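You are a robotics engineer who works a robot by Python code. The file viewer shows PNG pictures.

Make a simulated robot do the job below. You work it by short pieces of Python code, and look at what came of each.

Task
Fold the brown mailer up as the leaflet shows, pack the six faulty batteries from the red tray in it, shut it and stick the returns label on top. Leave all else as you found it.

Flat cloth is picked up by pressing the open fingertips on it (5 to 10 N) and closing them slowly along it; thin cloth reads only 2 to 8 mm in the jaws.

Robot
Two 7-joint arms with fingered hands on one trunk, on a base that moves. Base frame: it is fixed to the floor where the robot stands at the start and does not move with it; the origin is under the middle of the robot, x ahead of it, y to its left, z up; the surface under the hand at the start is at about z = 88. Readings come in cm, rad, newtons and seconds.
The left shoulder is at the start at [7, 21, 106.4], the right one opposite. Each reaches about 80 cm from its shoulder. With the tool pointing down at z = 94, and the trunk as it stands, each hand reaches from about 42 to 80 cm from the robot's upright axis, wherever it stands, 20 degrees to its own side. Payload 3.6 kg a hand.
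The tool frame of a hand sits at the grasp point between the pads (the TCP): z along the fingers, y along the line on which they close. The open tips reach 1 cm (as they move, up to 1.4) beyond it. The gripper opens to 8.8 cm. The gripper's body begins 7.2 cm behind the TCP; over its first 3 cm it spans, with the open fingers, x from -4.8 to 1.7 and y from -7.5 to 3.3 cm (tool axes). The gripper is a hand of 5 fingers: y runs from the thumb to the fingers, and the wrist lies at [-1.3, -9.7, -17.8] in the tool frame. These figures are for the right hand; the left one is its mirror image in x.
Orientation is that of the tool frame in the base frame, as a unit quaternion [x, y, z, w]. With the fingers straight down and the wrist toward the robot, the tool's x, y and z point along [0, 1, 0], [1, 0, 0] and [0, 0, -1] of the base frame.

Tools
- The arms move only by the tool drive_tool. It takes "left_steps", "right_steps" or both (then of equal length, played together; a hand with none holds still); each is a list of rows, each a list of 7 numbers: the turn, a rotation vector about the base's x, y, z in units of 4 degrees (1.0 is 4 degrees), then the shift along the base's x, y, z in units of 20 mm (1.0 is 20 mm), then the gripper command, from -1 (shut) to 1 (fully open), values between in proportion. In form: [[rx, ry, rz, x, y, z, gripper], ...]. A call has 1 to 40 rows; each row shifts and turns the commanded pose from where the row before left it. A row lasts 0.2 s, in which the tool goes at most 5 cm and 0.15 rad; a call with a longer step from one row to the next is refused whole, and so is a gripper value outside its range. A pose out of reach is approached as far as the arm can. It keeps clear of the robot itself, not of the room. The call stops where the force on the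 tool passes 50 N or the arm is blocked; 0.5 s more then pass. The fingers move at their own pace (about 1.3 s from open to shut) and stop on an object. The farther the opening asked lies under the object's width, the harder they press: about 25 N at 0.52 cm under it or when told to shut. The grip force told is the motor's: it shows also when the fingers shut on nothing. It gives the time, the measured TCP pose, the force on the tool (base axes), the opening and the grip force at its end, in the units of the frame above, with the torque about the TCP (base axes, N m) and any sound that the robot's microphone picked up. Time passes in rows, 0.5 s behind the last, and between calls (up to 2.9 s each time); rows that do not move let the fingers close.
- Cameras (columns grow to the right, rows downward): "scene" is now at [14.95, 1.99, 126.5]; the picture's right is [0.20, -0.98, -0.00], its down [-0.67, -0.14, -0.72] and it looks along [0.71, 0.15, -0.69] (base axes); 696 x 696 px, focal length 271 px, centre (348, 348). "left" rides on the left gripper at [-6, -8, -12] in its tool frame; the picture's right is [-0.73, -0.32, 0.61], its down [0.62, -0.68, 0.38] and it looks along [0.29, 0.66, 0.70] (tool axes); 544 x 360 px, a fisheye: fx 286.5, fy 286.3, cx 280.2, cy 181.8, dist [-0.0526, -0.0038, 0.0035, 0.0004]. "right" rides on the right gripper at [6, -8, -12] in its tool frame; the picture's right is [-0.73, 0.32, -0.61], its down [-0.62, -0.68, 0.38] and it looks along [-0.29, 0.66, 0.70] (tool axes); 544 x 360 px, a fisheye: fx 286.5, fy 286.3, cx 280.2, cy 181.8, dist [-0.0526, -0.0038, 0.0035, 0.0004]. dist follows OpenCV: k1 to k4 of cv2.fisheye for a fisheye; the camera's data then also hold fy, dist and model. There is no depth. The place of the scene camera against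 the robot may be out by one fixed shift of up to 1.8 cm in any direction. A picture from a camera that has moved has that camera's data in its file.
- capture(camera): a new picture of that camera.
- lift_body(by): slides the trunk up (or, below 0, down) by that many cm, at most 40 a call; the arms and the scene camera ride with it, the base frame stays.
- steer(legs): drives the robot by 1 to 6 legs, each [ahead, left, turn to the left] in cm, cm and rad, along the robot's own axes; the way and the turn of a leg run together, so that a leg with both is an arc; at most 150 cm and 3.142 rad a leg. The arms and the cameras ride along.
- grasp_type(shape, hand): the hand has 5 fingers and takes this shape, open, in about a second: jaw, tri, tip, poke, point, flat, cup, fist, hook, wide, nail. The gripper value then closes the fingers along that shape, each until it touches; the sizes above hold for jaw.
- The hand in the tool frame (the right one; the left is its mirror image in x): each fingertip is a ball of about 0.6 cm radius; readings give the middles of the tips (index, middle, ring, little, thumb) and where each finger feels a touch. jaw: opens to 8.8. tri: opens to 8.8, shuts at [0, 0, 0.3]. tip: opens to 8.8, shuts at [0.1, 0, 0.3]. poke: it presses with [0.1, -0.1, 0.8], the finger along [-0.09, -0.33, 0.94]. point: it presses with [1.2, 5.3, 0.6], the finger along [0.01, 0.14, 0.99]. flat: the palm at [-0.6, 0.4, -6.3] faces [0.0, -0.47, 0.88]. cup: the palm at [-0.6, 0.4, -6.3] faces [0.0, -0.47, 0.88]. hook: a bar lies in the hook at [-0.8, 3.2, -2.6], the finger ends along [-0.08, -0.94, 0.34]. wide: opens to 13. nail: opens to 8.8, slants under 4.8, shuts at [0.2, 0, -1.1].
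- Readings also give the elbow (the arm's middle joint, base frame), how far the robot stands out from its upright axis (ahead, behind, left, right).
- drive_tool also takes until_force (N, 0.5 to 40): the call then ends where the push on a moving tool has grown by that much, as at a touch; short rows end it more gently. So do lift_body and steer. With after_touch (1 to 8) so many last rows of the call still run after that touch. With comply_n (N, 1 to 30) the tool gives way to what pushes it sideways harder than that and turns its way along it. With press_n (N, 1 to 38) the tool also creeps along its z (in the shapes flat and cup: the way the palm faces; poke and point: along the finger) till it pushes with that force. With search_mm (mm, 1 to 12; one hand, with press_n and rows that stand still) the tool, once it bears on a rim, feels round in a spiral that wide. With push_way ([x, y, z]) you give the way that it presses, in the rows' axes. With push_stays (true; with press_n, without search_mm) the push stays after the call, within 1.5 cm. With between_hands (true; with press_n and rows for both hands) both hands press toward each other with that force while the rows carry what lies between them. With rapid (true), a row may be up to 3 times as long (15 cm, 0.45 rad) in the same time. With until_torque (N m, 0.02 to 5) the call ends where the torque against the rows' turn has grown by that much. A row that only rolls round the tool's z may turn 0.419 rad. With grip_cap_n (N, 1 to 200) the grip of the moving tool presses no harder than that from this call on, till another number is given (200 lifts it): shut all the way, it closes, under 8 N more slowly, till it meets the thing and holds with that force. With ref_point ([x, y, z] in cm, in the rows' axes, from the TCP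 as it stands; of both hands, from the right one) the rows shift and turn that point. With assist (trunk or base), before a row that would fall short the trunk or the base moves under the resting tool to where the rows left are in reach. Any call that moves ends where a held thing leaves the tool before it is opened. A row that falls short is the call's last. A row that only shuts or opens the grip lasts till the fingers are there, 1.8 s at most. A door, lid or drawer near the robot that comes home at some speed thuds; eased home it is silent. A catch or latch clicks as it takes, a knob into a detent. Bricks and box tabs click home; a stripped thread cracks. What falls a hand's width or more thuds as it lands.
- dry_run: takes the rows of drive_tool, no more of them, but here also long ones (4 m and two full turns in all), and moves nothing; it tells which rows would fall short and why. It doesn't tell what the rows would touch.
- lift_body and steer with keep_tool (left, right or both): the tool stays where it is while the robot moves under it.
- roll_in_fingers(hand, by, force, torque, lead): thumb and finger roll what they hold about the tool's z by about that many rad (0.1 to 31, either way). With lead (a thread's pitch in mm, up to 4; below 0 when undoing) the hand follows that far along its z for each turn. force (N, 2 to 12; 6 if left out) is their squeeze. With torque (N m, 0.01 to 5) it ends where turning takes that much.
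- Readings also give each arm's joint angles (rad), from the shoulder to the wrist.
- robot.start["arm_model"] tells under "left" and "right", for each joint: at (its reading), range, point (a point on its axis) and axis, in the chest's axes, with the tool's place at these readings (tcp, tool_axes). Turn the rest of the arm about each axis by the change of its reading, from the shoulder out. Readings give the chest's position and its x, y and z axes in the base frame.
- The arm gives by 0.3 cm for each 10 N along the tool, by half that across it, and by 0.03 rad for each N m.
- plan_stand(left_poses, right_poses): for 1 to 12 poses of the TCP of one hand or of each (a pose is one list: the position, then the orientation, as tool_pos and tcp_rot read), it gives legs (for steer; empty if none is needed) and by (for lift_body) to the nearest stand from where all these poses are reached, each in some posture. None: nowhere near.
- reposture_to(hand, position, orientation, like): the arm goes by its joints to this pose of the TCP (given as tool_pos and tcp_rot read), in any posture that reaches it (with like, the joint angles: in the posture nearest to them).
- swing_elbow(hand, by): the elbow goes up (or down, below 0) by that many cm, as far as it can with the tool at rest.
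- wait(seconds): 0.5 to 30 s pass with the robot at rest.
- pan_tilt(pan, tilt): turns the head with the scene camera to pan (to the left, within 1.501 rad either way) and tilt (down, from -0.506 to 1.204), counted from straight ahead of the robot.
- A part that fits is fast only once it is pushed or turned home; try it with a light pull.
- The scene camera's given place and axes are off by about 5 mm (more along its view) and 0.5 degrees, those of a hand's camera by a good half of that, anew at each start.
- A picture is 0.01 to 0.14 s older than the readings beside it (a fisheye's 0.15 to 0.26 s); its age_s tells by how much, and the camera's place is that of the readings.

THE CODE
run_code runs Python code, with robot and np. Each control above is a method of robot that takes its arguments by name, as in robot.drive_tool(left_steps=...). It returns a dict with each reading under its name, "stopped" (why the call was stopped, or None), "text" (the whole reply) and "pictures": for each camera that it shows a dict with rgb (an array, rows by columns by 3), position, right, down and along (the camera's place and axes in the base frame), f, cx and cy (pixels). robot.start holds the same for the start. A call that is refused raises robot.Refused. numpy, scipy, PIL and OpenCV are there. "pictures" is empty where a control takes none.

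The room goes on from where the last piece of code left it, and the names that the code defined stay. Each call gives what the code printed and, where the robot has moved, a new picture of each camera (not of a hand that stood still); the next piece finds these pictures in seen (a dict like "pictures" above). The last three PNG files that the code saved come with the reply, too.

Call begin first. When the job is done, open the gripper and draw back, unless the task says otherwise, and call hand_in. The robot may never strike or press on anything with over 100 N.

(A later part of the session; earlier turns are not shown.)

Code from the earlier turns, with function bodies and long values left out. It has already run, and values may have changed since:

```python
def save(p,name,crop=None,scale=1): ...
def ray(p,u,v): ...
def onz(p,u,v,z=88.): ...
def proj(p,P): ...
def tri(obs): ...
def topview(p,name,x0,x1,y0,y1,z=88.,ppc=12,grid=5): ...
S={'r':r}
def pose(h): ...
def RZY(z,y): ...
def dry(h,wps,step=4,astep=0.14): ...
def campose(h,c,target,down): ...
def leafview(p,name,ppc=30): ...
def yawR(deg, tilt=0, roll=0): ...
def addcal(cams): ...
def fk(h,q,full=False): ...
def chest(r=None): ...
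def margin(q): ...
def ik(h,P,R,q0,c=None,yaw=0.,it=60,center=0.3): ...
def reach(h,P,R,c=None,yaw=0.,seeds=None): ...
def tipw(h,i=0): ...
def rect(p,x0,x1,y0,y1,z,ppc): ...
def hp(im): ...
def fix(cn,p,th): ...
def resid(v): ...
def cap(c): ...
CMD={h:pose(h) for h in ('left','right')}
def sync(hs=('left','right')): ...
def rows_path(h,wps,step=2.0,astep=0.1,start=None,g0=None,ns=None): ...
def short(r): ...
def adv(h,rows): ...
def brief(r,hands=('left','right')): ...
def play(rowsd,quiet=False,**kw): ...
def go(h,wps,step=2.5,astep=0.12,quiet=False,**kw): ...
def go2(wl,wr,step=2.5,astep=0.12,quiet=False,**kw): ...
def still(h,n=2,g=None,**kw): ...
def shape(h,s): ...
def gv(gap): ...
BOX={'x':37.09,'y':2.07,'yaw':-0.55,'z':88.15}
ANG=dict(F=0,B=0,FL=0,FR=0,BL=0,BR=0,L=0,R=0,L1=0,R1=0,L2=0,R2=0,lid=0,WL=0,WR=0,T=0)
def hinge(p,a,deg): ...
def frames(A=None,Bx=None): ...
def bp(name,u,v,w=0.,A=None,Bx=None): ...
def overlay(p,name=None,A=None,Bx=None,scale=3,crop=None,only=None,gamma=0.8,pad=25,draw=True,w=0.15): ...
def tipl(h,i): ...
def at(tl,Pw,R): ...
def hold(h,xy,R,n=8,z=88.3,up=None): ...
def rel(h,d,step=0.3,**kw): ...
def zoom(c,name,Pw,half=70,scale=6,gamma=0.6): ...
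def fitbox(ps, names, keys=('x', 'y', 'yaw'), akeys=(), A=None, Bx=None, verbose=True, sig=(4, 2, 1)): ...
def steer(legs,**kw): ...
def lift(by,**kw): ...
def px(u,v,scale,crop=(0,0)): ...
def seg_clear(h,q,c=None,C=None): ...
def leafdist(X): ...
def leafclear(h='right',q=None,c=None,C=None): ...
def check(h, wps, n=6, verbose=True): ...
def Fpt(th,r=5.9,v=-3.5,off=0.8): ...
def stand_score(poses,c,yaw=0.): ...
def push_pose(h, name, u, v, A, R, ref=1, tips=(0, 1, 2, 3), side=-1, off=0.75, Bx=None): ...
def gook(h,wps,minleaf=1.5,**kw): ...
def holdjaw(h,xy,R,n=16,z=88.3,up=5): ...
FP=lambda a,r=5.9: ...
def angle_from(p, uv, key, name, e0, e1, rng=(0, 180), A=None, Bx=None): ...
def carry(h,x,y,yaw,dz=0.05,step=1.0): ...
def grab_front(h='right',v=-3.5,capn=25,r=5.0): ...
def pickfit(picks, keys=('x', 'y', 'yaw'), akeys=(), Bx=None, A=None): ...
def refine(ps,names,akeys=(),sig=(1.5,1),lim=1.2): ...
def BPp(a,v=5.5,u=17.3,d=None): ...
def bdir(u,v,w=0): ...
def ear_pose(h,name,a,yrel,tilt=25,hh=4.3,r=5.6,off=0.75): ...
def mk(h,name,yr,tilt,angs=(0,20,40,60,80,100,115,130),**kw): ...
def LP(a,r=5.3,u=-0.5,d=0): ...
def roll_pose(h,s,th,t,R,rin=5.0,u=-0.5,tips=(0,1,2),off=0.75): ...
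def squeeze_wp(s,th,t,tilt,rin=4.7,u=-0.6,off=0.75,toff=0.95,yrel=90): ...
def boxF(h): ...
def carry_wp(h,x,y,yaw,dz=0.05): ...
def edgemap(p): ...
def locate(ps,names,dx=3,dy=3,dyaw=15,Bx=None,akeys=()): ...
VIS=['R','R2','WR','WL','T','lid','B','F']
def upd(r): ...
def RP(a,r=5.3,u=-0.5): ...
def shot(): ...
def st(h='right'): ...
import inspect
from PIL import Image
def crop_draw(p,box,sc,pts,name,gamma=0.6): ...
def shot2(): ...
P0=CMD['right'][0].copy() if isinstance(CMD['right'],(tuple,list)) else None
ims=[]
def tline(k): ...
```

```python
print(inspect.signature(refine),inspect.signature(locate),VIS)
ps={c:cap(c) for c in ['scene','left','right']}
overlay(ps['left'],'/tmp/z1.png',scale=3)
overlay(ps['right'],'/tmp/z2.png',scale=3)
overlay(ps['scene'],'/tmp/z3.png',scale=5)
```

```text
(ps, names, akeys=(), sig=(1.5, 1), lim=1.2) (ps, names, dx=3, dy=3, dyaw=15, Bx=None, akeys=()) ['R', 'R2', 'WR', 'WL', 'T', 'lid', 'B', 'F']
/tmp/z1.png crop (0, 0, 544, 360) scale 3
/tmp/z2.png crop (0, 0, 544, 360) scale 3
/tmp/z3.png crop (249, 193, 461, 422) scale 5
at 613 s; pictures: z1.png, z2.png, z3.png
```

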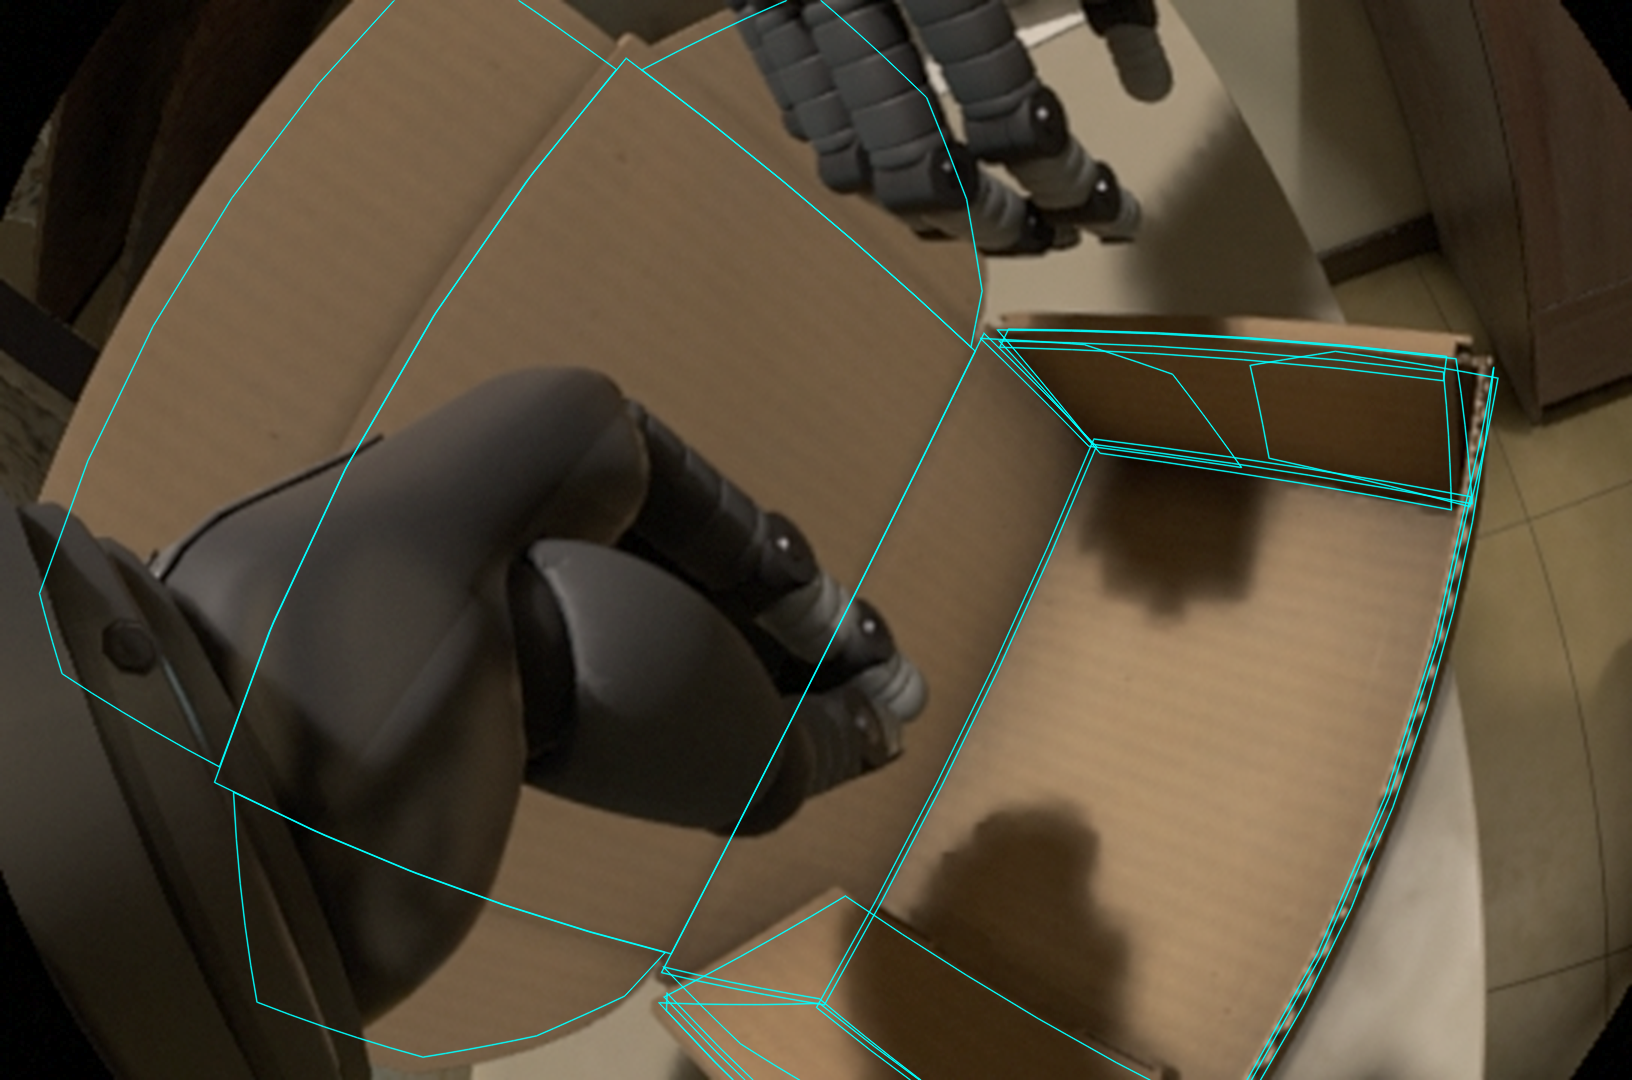

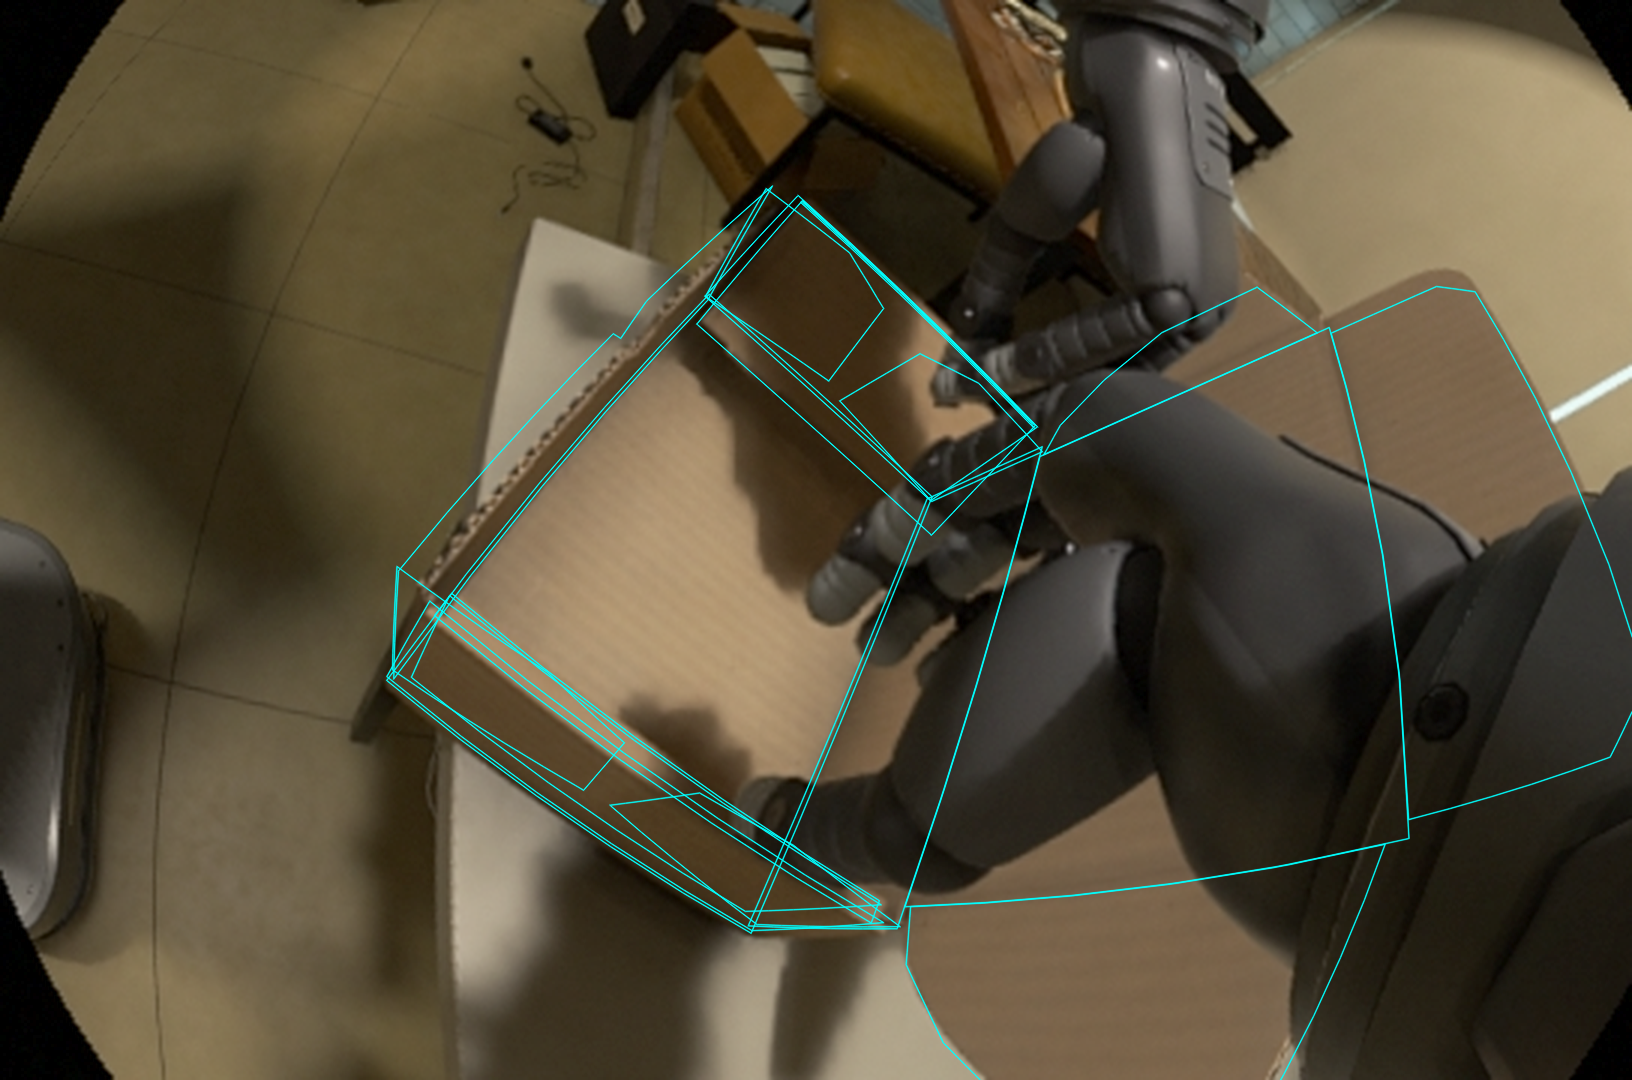

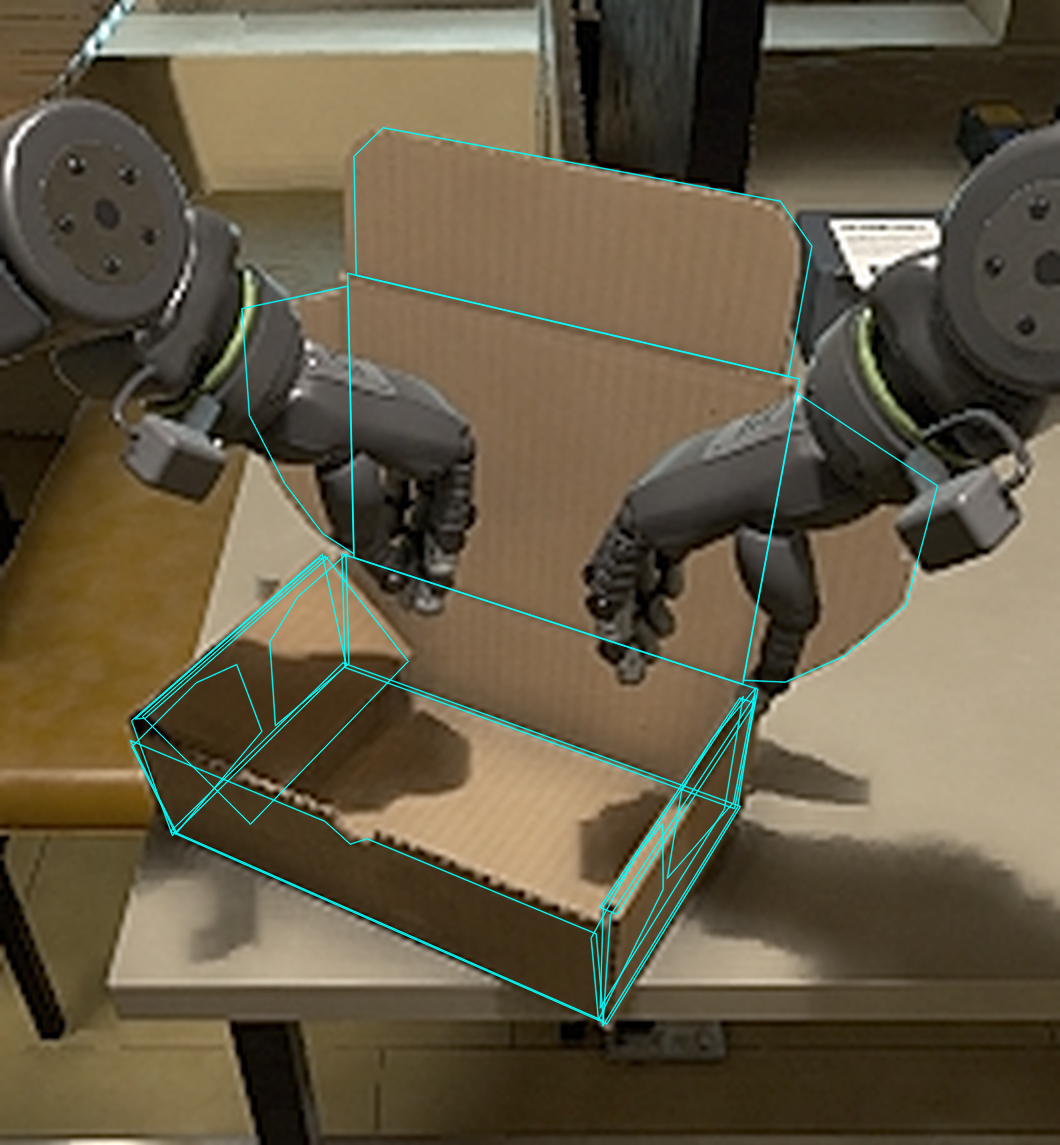

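```python
ANG.update(F=87)
Rl=CMD['left'][1]
print(check('left',[(np.array([24,32,106.]),Rl),(np.array([16,42,106.]),Rl)]))
Rr=yawR(BOX['yaw']+90,0)
def bw(u,v,z):
    P=bp('base',u,v,0); P=np.array(P,float); P[2]=z; return P
wps=[(bw(-0.6,0,103),Rr),(bw(-0.6,10.2,102),Rr),(bw(-0.6,10.2,91.3),Rr),(bw(-0.6,11.4,91.3),Rr)]
print(check('right',wps))
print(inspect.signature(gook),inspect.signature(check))
```

```text
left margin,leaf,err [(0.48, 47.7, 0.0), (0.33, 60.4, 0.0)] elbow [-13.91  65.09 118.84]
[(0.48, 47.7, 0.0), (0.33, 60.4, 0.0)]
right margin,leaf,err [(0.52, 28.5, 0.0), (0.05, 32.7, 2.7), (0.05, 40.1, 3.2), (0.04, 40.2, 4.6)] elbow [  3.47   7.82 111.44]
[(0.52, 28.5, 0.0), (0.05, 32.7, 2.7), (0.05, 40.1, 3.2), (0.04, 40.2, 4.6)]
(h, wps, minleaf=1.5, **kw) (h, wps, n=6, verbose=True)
at 613 s; pictures: none, as the robot has not moved
```

```python
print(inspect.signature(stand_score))
for cx in (-36,-30,-24):
    for cy in (15,25,35):
        print(cx,cy,stand_score({'right':wps},[cx,cy,115]))
```

```text
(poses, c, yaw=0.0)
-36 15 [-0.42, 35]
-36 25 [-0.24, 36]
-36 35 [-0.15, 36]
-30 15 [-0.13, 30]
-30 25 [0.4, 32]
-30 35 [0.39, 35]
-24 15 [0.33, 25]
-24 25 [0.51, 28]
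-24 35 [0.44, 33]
at 613 s; pictures: none, as the robot has not moved
```

```python
gook('left',[(np.array([24,32,106.]),Rl,-1),(np.array([16,40,106.]),Rl,-1)])
steer([[6,11,0]])
print(tline('robot x'),tline('chest position'))
sync(['left','right'])
gook('right',[(bw(-0.6,10.2,100),Rr,gv(4.6))])
ps={c:cap(c) for c in ['scene','left','right']}
overlay(ps['right'],'/tmp/z2.png',scale=3)
overlay(ps['scene'],'/tmp/z3.png',scale=5)
```

```text
L [ 16.15  40.02 105.81] err [ 0.15  0.02 -0.19] 0.00 F [-0.7, -0.2, 0.3] gap 0.0 gf 7.6 mg 0.36 
steer None [-25.06, 26.45, -0.001] [-24.71, 26.5, 114.89]
robot x, y, heading: [-25.06, 26.45, -0.001] chest position: [-24.71, 26.5, 114.89]
  R [ 36.08  27.73 100.06] err [-0.16 -0.22  0.06] 0.00 F [1.4, -0.9, -0.5] gap 4.52 gf 0.0 mg 0.56 
/tmp/z2.png crop (0, 0, 544, 360) scale 3
/tmp/z3.png crop (297, 203, 530, 447) scale 5
at 621 s; pictures: scene, right, left, z2.png, z3.png
```

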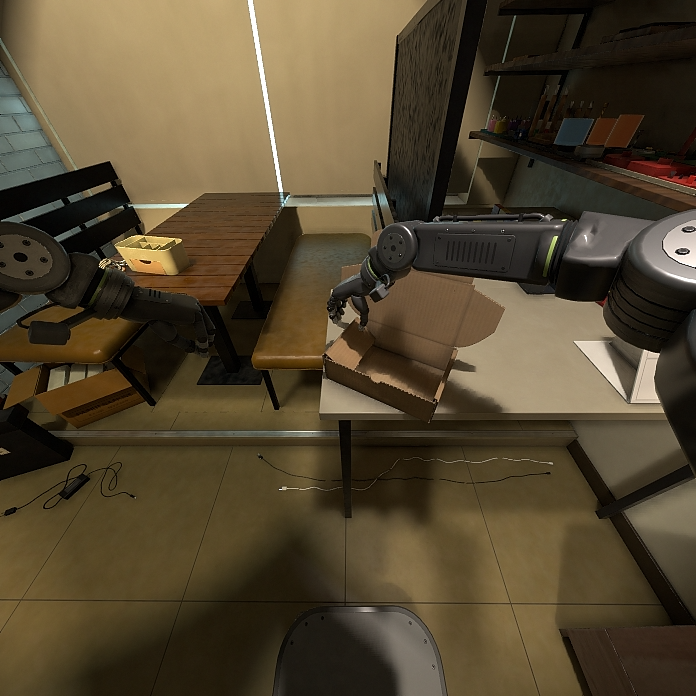

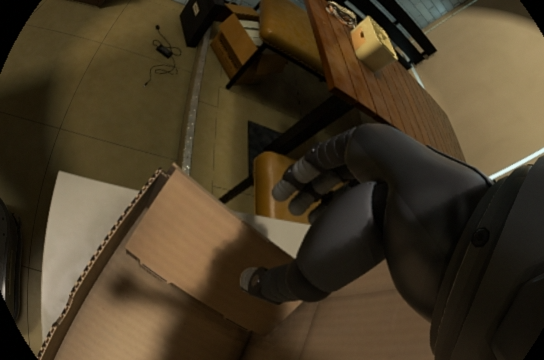

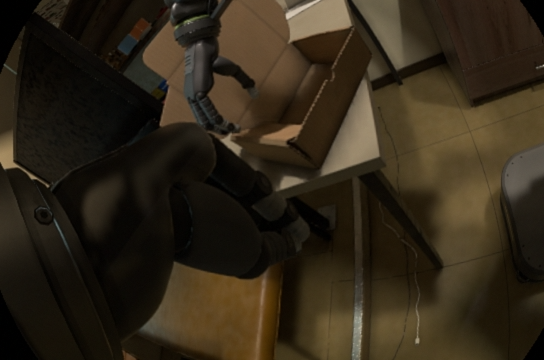

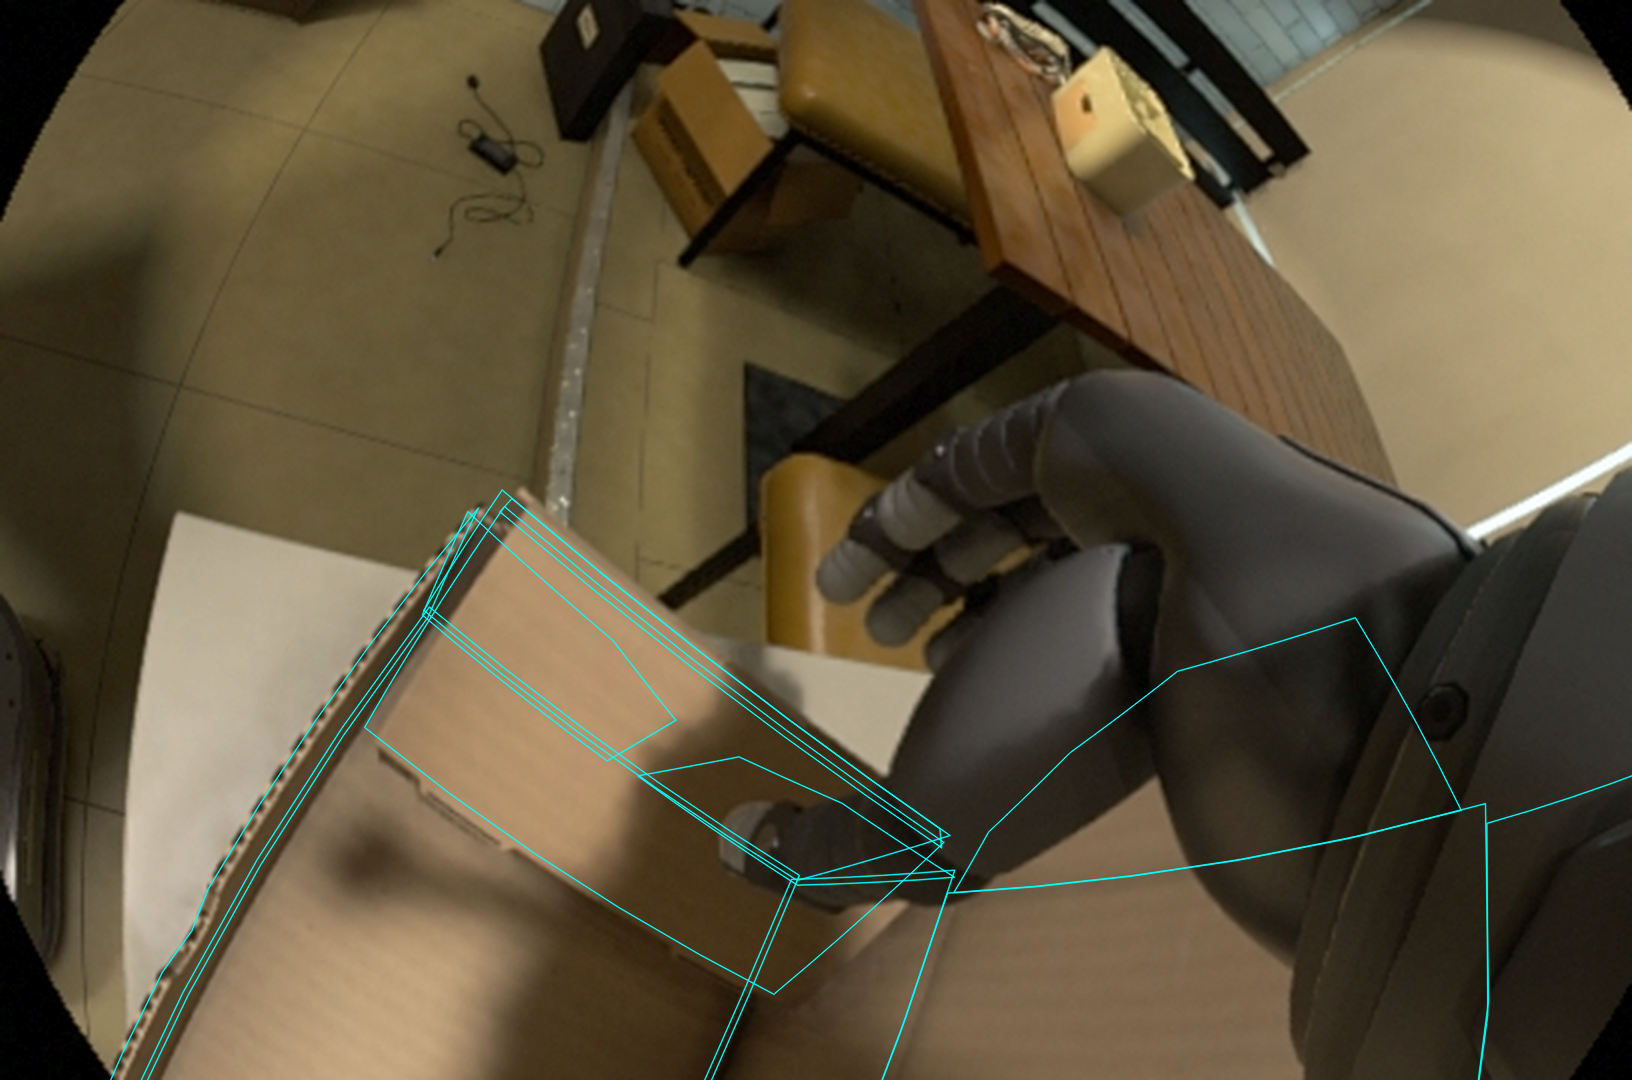

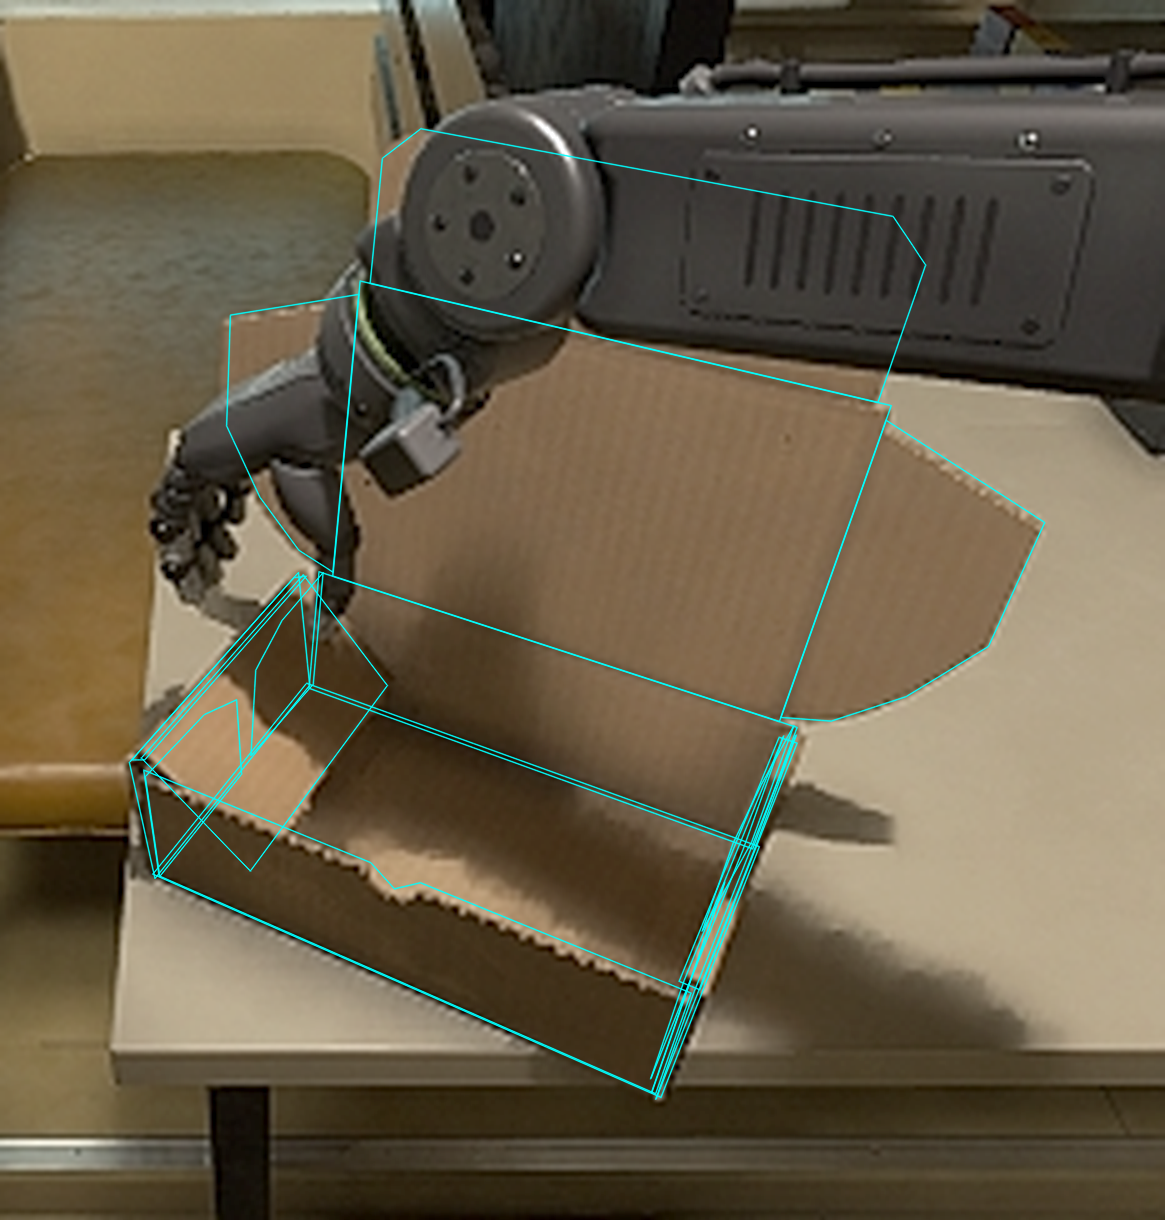

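```python
go('right',[(bw(-0.6,10.5,99),Rr,gv(5.0))],quiet=True)
go('right',[(bw(-0.6,10.5,91.4),Rr,gv(5.0))],step=0.8,until_force=8)
st('right'); print(tline('right_touch'))
ims=[]
def shot3():
    p=cap('right'); a=p['rgb'].astype(float)/255
    ims.append((a**0.7*255).astype(np.uint8))
shot3()
for gap,v in [(3.8,10.2),(2.8,10.45),(2.0,10.8)]:
    go('right',[(bw(-0.6,v,91.4),Rr,gv(gap))],step=0.15,grip_cap_n=15)
    st('right'); print(tline('right_touch')); shot3()
Image.fromarray(np.vstack([np.hstack(ims[:2]),np.hstack(ims[2:])])).resize((1632,1080),Image.LANCZOS).save('/tmp/z1.png')
```

```text
R [36.29 27.98 91.39] err [-0.1  -0.23 -0.01] 0.00 F [-0.1, -0.7, 1.2] gap 4.94 gf 0.1 mg 0.52 ('touch', [None, None, None, None, [0.01, -2.71, 0.53]])
   F [ 0.26 -0.66  1.2 ] tips [-0.95, 3.12, 0.27] [0.02, -3.23, 0.25]
right_touch: [-, -, -, -, [0.01, -2.71, 0.53]]
  R [36.27 27.71 91.6 ] err [ 0.03 -0.24  0.2 ] 0.00 F [0.2, -0.4, 0.1] gap 3.38 gf 8.3 mg 0.52 ('touch', [[0.48, 1.52, 0.21], None, None, None, [-0.05, -1.52, 0.38]])
   F [ 0.37 -0.25  0.1 ] tips [-0.89, 2.21, 0.24] [0.01, -2.03, 0.19]
right_touch: [[0.48, 1.52, 0.21], -, -, -, [-0.05, -1.52, 0.38]]
  R [36.29 27.99 91.55] err [-0.08 -0.17  0.15] 0.00 F [-0.3, -0.3, -0.4] gap 2.73 gf 0.0 mg 0.53 ('touch', [[0.5, 1.1, 0.19], None, None, None, [-0.03, -1.37, 0.38]])
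   F [-0.11 -0.41 -0.4 ] tips [-0.93, 1.86, 0.26] [0.03, -1.85, 0.15]
right_touch: [[0.5, 1.1, 0.19], -, -, -, [-0.03, -1.37, 0.38]]
  R [36.58 28.32 91.51] err [ 0.04 -0.15  0.11] 0.00 F [-0.1, 0.0, 0.2] gap 1.48 gf 3.7 mg 0.53 ('touch', [[0.45, 0.73, 0.34], [-0.85, 0.7, 0.18], None, None, [0.08, -0.27, 0.11]])
   F [-0.09 -0.05  0.2 ] tips [-0.88, 1.22, 0.25] [0.07, -0.78, 0.04]
right_touch: [[0.45, 0.73, 0.34], [-0.85, 0.7, 0.18], -, -, [0.08, -0.27, 0.11]]
at 629 s; pictures: scene, right, z1.png
```

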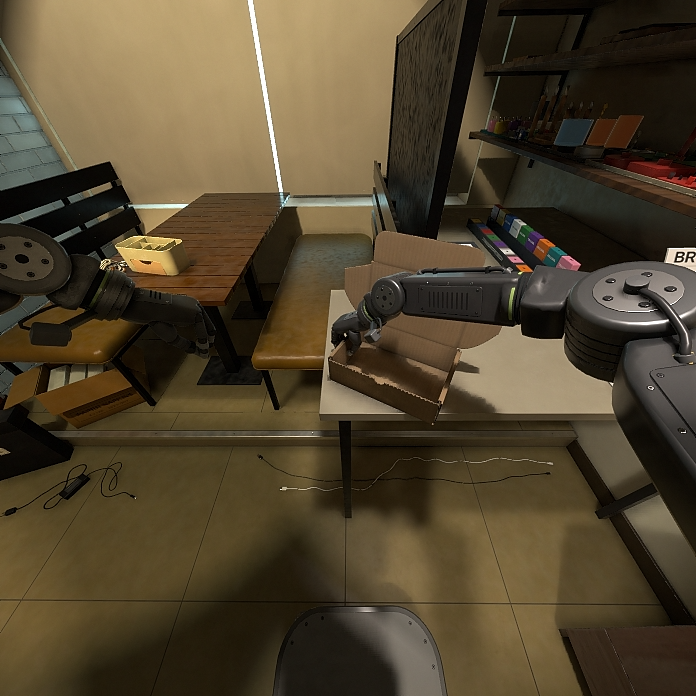

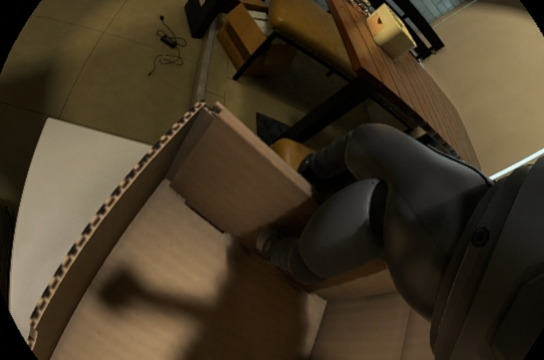

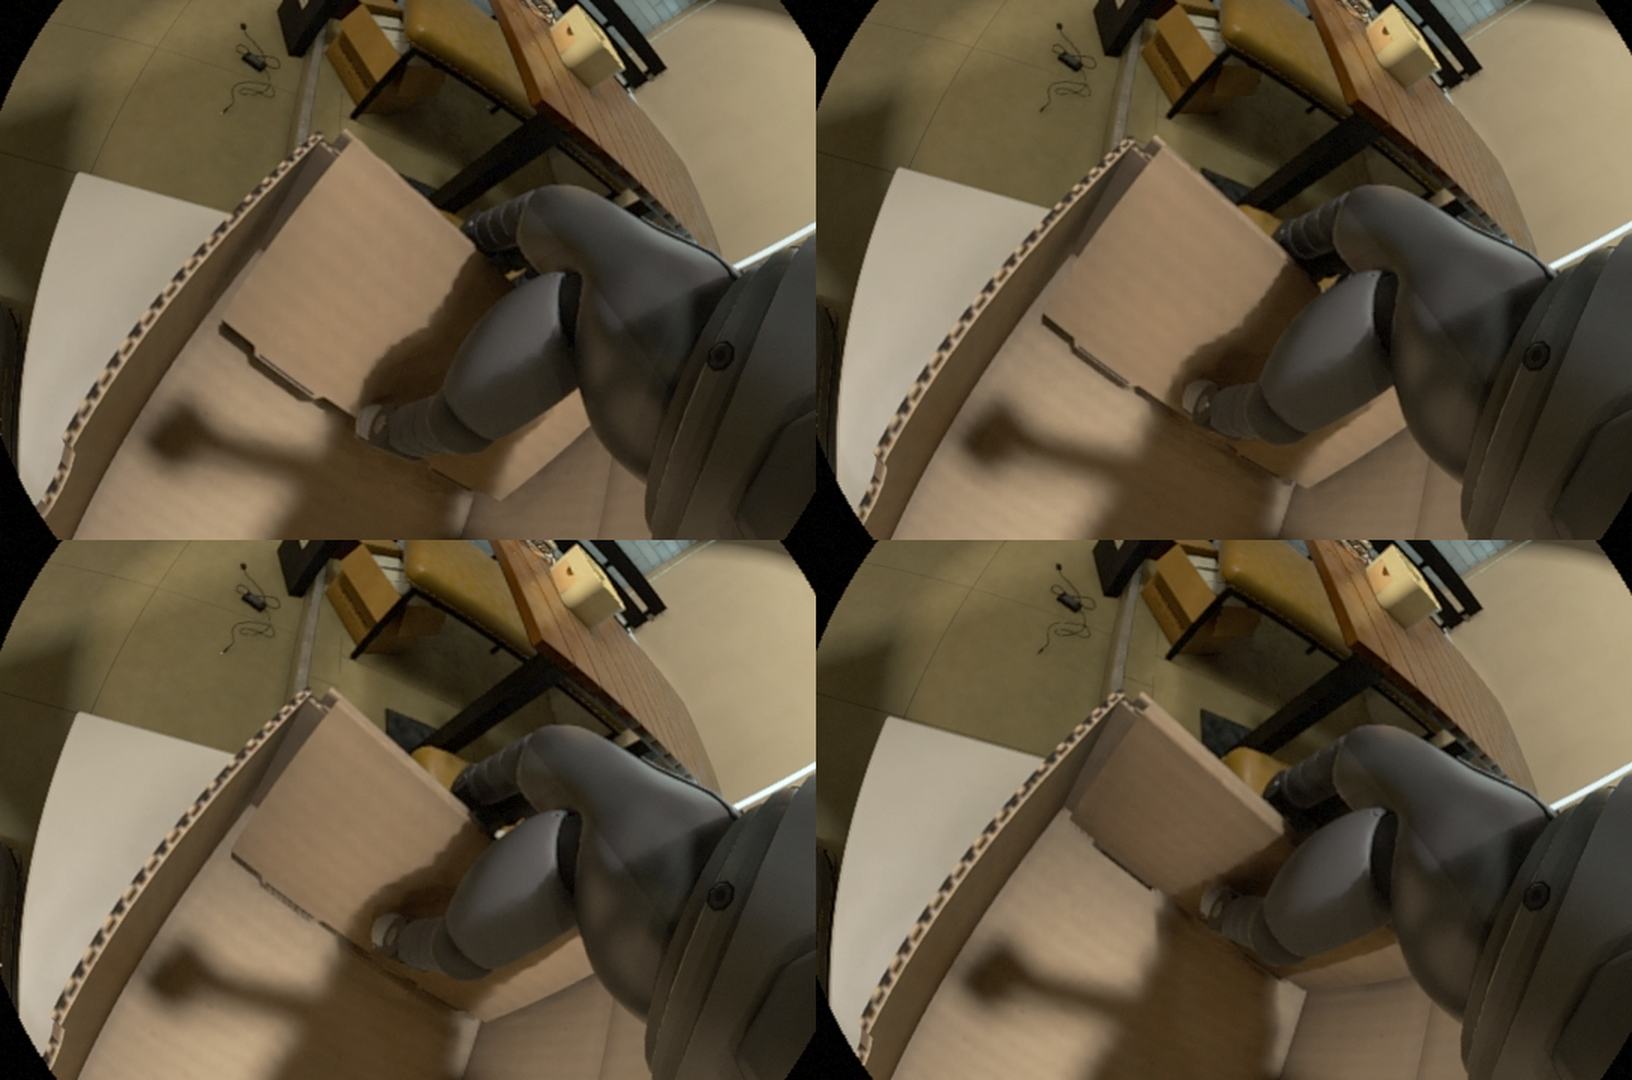

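```python
print(S['r']['text'])
def zc(cam,box,sc,name,g=0.6,p=None):
    p=p or cap(cam)
    im=Image.fromarray(p['rgb']).crop(box).resize(((box[2]-box[0])*sc,(box[3]-box[1])*sc),Image.LANCZOS)
    a=np.asarray(im).astype(float)/255
    a=(a**g*255).astype(np.uint8)
    if name: Image.fromarray(a).save(name)
    return a
zc('right',(150,90,330,300),6,'/tmp/z1.png');
```

```text
clock: 628.5
left_tool_pos: [22.0, 51.03, 105.95]
left_tcp_rot: [0.975, 0.218, 0.01, 0.046]
left_wrist_force: [-0.2, -0.5, 0.4]
left_wrist_torque: [0.01, -0.02, -0.01]
left_finger_gap: 0.0
left_grip_force: 7.2
left_shape: jaw
left_fingertips: [[-0.56, 0.2, 0.35], [1.01, 0.14, 0.24], [2.29, 0.26, -0.01], [3.5, 0.35, -1.0], [0.15, -0.07, 0.08]]
left_joint angles: [2.005, 1.281, -1.834, 1.897, 2.131, -1.044, -0.611]
left_elbow: [-7.35, 76.08, 119.14]
right_tool_pos: [36.58, 28.32, 91.51]
right_tcp_rot: [0.257, 0.966, 0.0, 0.0]
right_wrist_force: [-0.1, 0.0, 0.2]
right_wrist_torque: [0.02, 0.01, 0.02]
right_finger_gap: 1.48
right_grip_force: 3.7
right_shape: jaw
right_fingertips: [[0.45, 1.32, 0.37], [-0.88, 1.22, 0.25], [-2.27, 1.35, -0.04], [-3.61, 1.17, -1.01], [0.07, -0.78, 0.04]]
right_touch: [[0.45, 0.73, 0.34], [-0.85, 0.7, 0.18], -, -, [0.08, -0.27, 0.11]]
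right_joint angles: [1.714, 0.251, -2.035, 1.19, 2.079, -0.606, -0.33]
right_elbow: [11.79, 0.17, 118.35]
right joints allow a turn about the tool's z of: [0.349, -0.698]
trunk travel left (down, up): [-68.6, 25.4]
robot x, y, heading: [-25.06, 26.44, -0.001]
stands out: [67.3, 26.7, 56.6, 33.8]
chest position: [-24.7, 26.32, 115.22]
chest axes: [[1.0, -0.0001, -0.0031], [0.0, 1.0, -0.0012], [0.0031, 0.0012, 1.0]]
head pan, tilt: [0.0, 0.752]
at 629 s; pictures: z1.png
```

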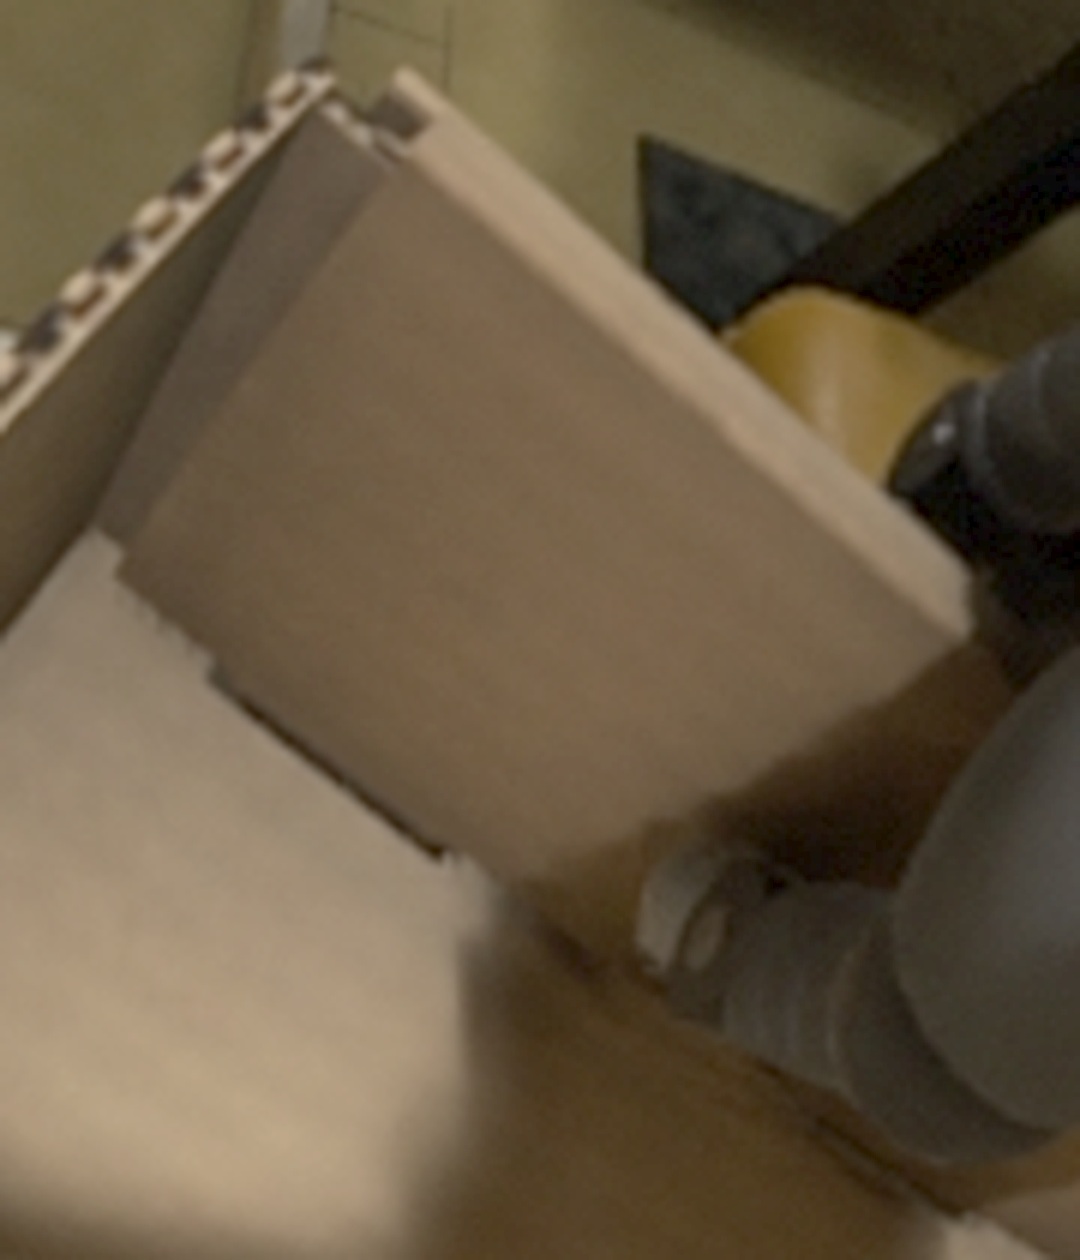

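```python
go('right',[(bw(-0.6,11.05,91.45),Rr,-1)],step=0.1,grip_cap_n=25)
still('right',4,-1)
st('right'); print(tline('right_touch'))
zc('right',(150,90,330,300),6,'/tmp/z1.png');
```

```text
R [36.55 28.5  91.52] err [-0.11 -0.19  0.07] 0.00 F [-0.8, 0.7, 0.3] gap 0.74 gf 24.9 mg 0.53 ('touch', [[1.14, 0.5, 0.22], [-0.89, 0.47, 0.18], [-2.39, 0.52, -0.11], [-3.52, 0.4, -1.14], [0.29, -0.51, 0.15]])
  R [36.58 28.51 91.5 ] err [-0.08 -0.18  0.05] 0.00 F [-0.5, -0.4, -0.1] gap 0.83 gf 25.1 mg 0.54 ('touch', [[0.35, 0.61, 0.25], [-0.92, 0.49, 0.19], [-2.29, 0.35, -0.07], None, [-0.06, -0.33, 0.1]])
   F [-0.14 -0.16  0.13] tips [-0.84, 0.94, 0.23] [-0.05, -0.65, 0.17]
right_touch: [[0.35, 0.61, 0.25], [-0.92, 0.49, 0.19], [-2.29, 0.35, -0.07], -, [-0.06, -0.33, 0.1]]
at 631 s; pictures: scene, right, z1.png
```

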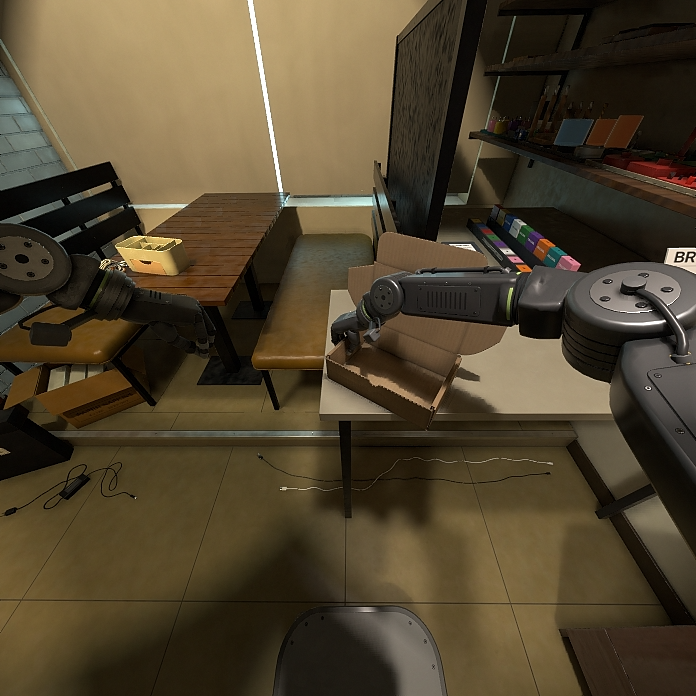

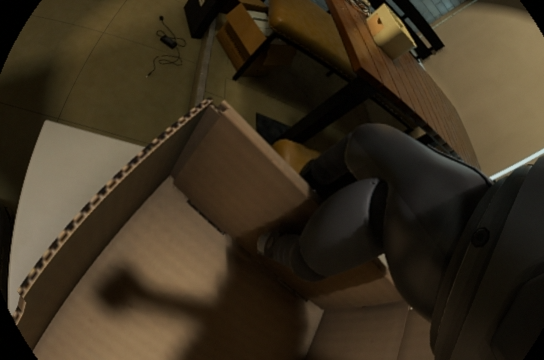

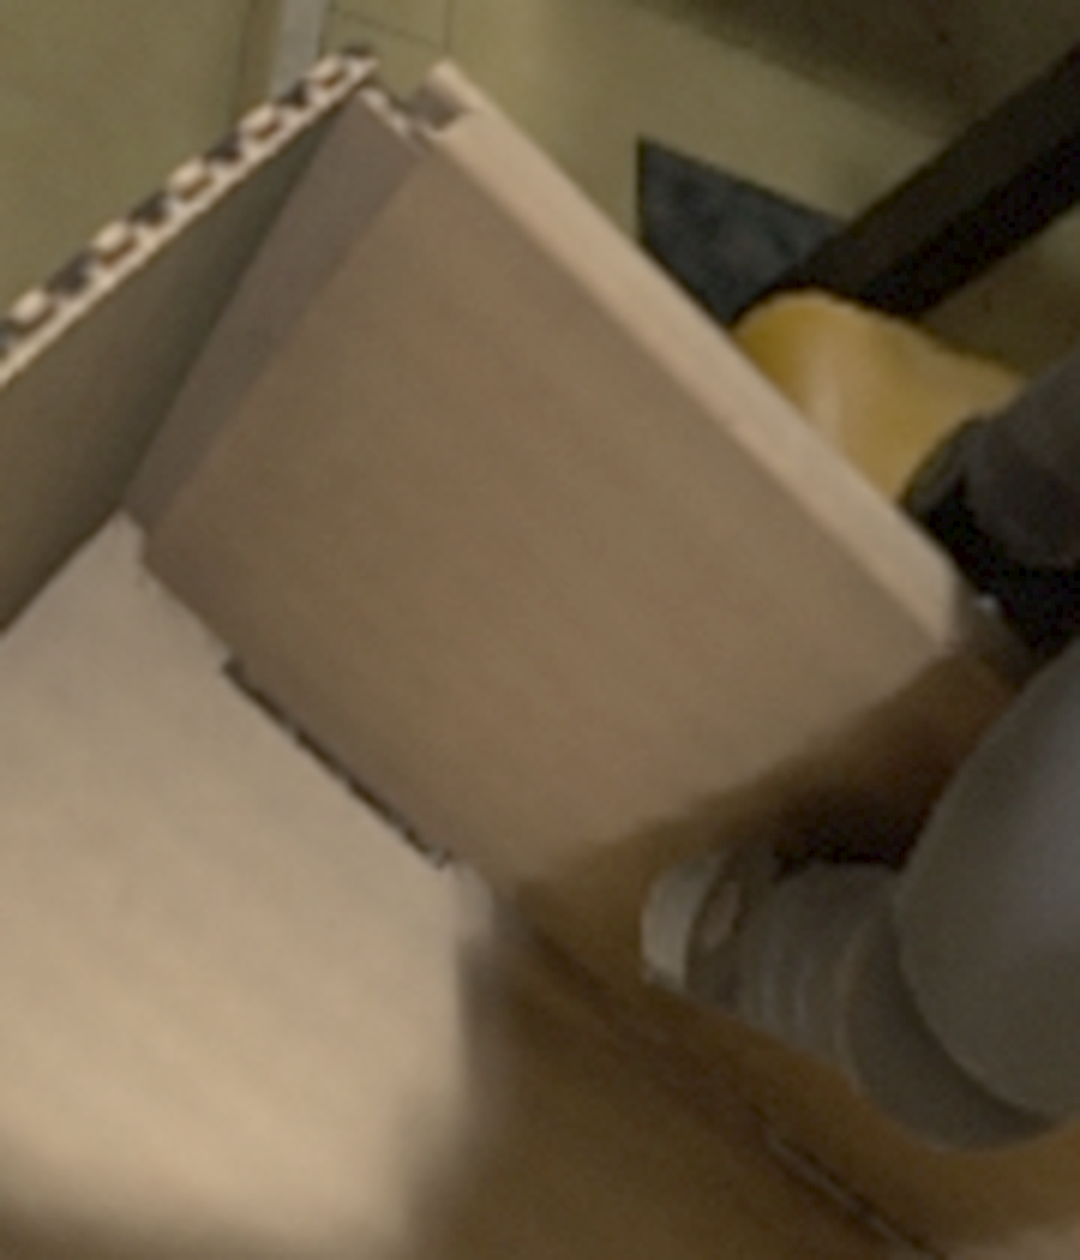

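```python
ims=[]
for gap in (1.4,2.2,3.2):
    still('right',3,gv(gap))
    ims.append(zc('right',(150,90,330,300),3,None))
Image.fromarray(np.hstack(ims)).save('/tmp/z1.png')
rel('right',[0,0,8],step=1.5)
ANG.update(L=90,L1=90,L2=90)
ps={c:cap(c) for c in ['scene','left','right']}
print(locate([ps['scene'],ps['right'],ps['left']],['R','WR','WL','T','lid','B','F','L'],dx=2,dy=2,dyaw=8))
print(BOX)
overlay(ps['right'],'/tmp/z2.png',scale=3)
overlay(ps['scene'],'/tmp/z3.png',scale=5)
```

```text
R [36.59 28.52 91.51] err [-0.07 -0.17  0.06] 0.00 F [-0.1, 1.1, 0.1] gap 1.55 gf 14.3 mg 0.53 ('touch', [[0.61, 0.68, 0.22], [-0.92, 0.63, 0.17], [-2.37, 0.51, -0.02], None, [0.03, -0.29, 0.01]])
  R [36.58 28.5  91.53] err [-0.08 -0.19  0.08] 0.00 F [0.7, -0.7, 0.5] gap 2.15 gf 0.1 mg 0.53 ('touch', [[0.53, 1.01, 0.18], None, None, None, [0.0, -0.55, 0.09]])
  R [36.58 28.5  91.53] err [-0.08 -0.19  0.08] 0.00 F [0.0, -0.4, 0.0] gap 3.24 gf 0.2 mg 0.53 ('touch', [None, None, None, None, [0.04, -1.79, 0.6]])
  R [36.62 28.56 99.48] err [-0.04 -0.13  0.03] 0.00 F [-0.3, -0.2, -0.1] gap 3.18 gf 0.1 mg 0.59 
grid (np.float32(0.8244862), {'x': 31.19, 'y': 19.3, 'yaw': -34.82})
fit {'x': 31.16, 'y': 19.33, 'yaw': -35.18} {} 2.17
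None
{'x': 31.16, 'y': 19.33, 'yaw': -35.18, 'z': 88.15}
/tmp/z2.png crop (0, 0, 544, 360) scale 3
/tmp/z3.png crop (297, 204, 532, 452) scale 5
at 638 s; pictures: scene, right, z1.png, z2.png, z3.png
```

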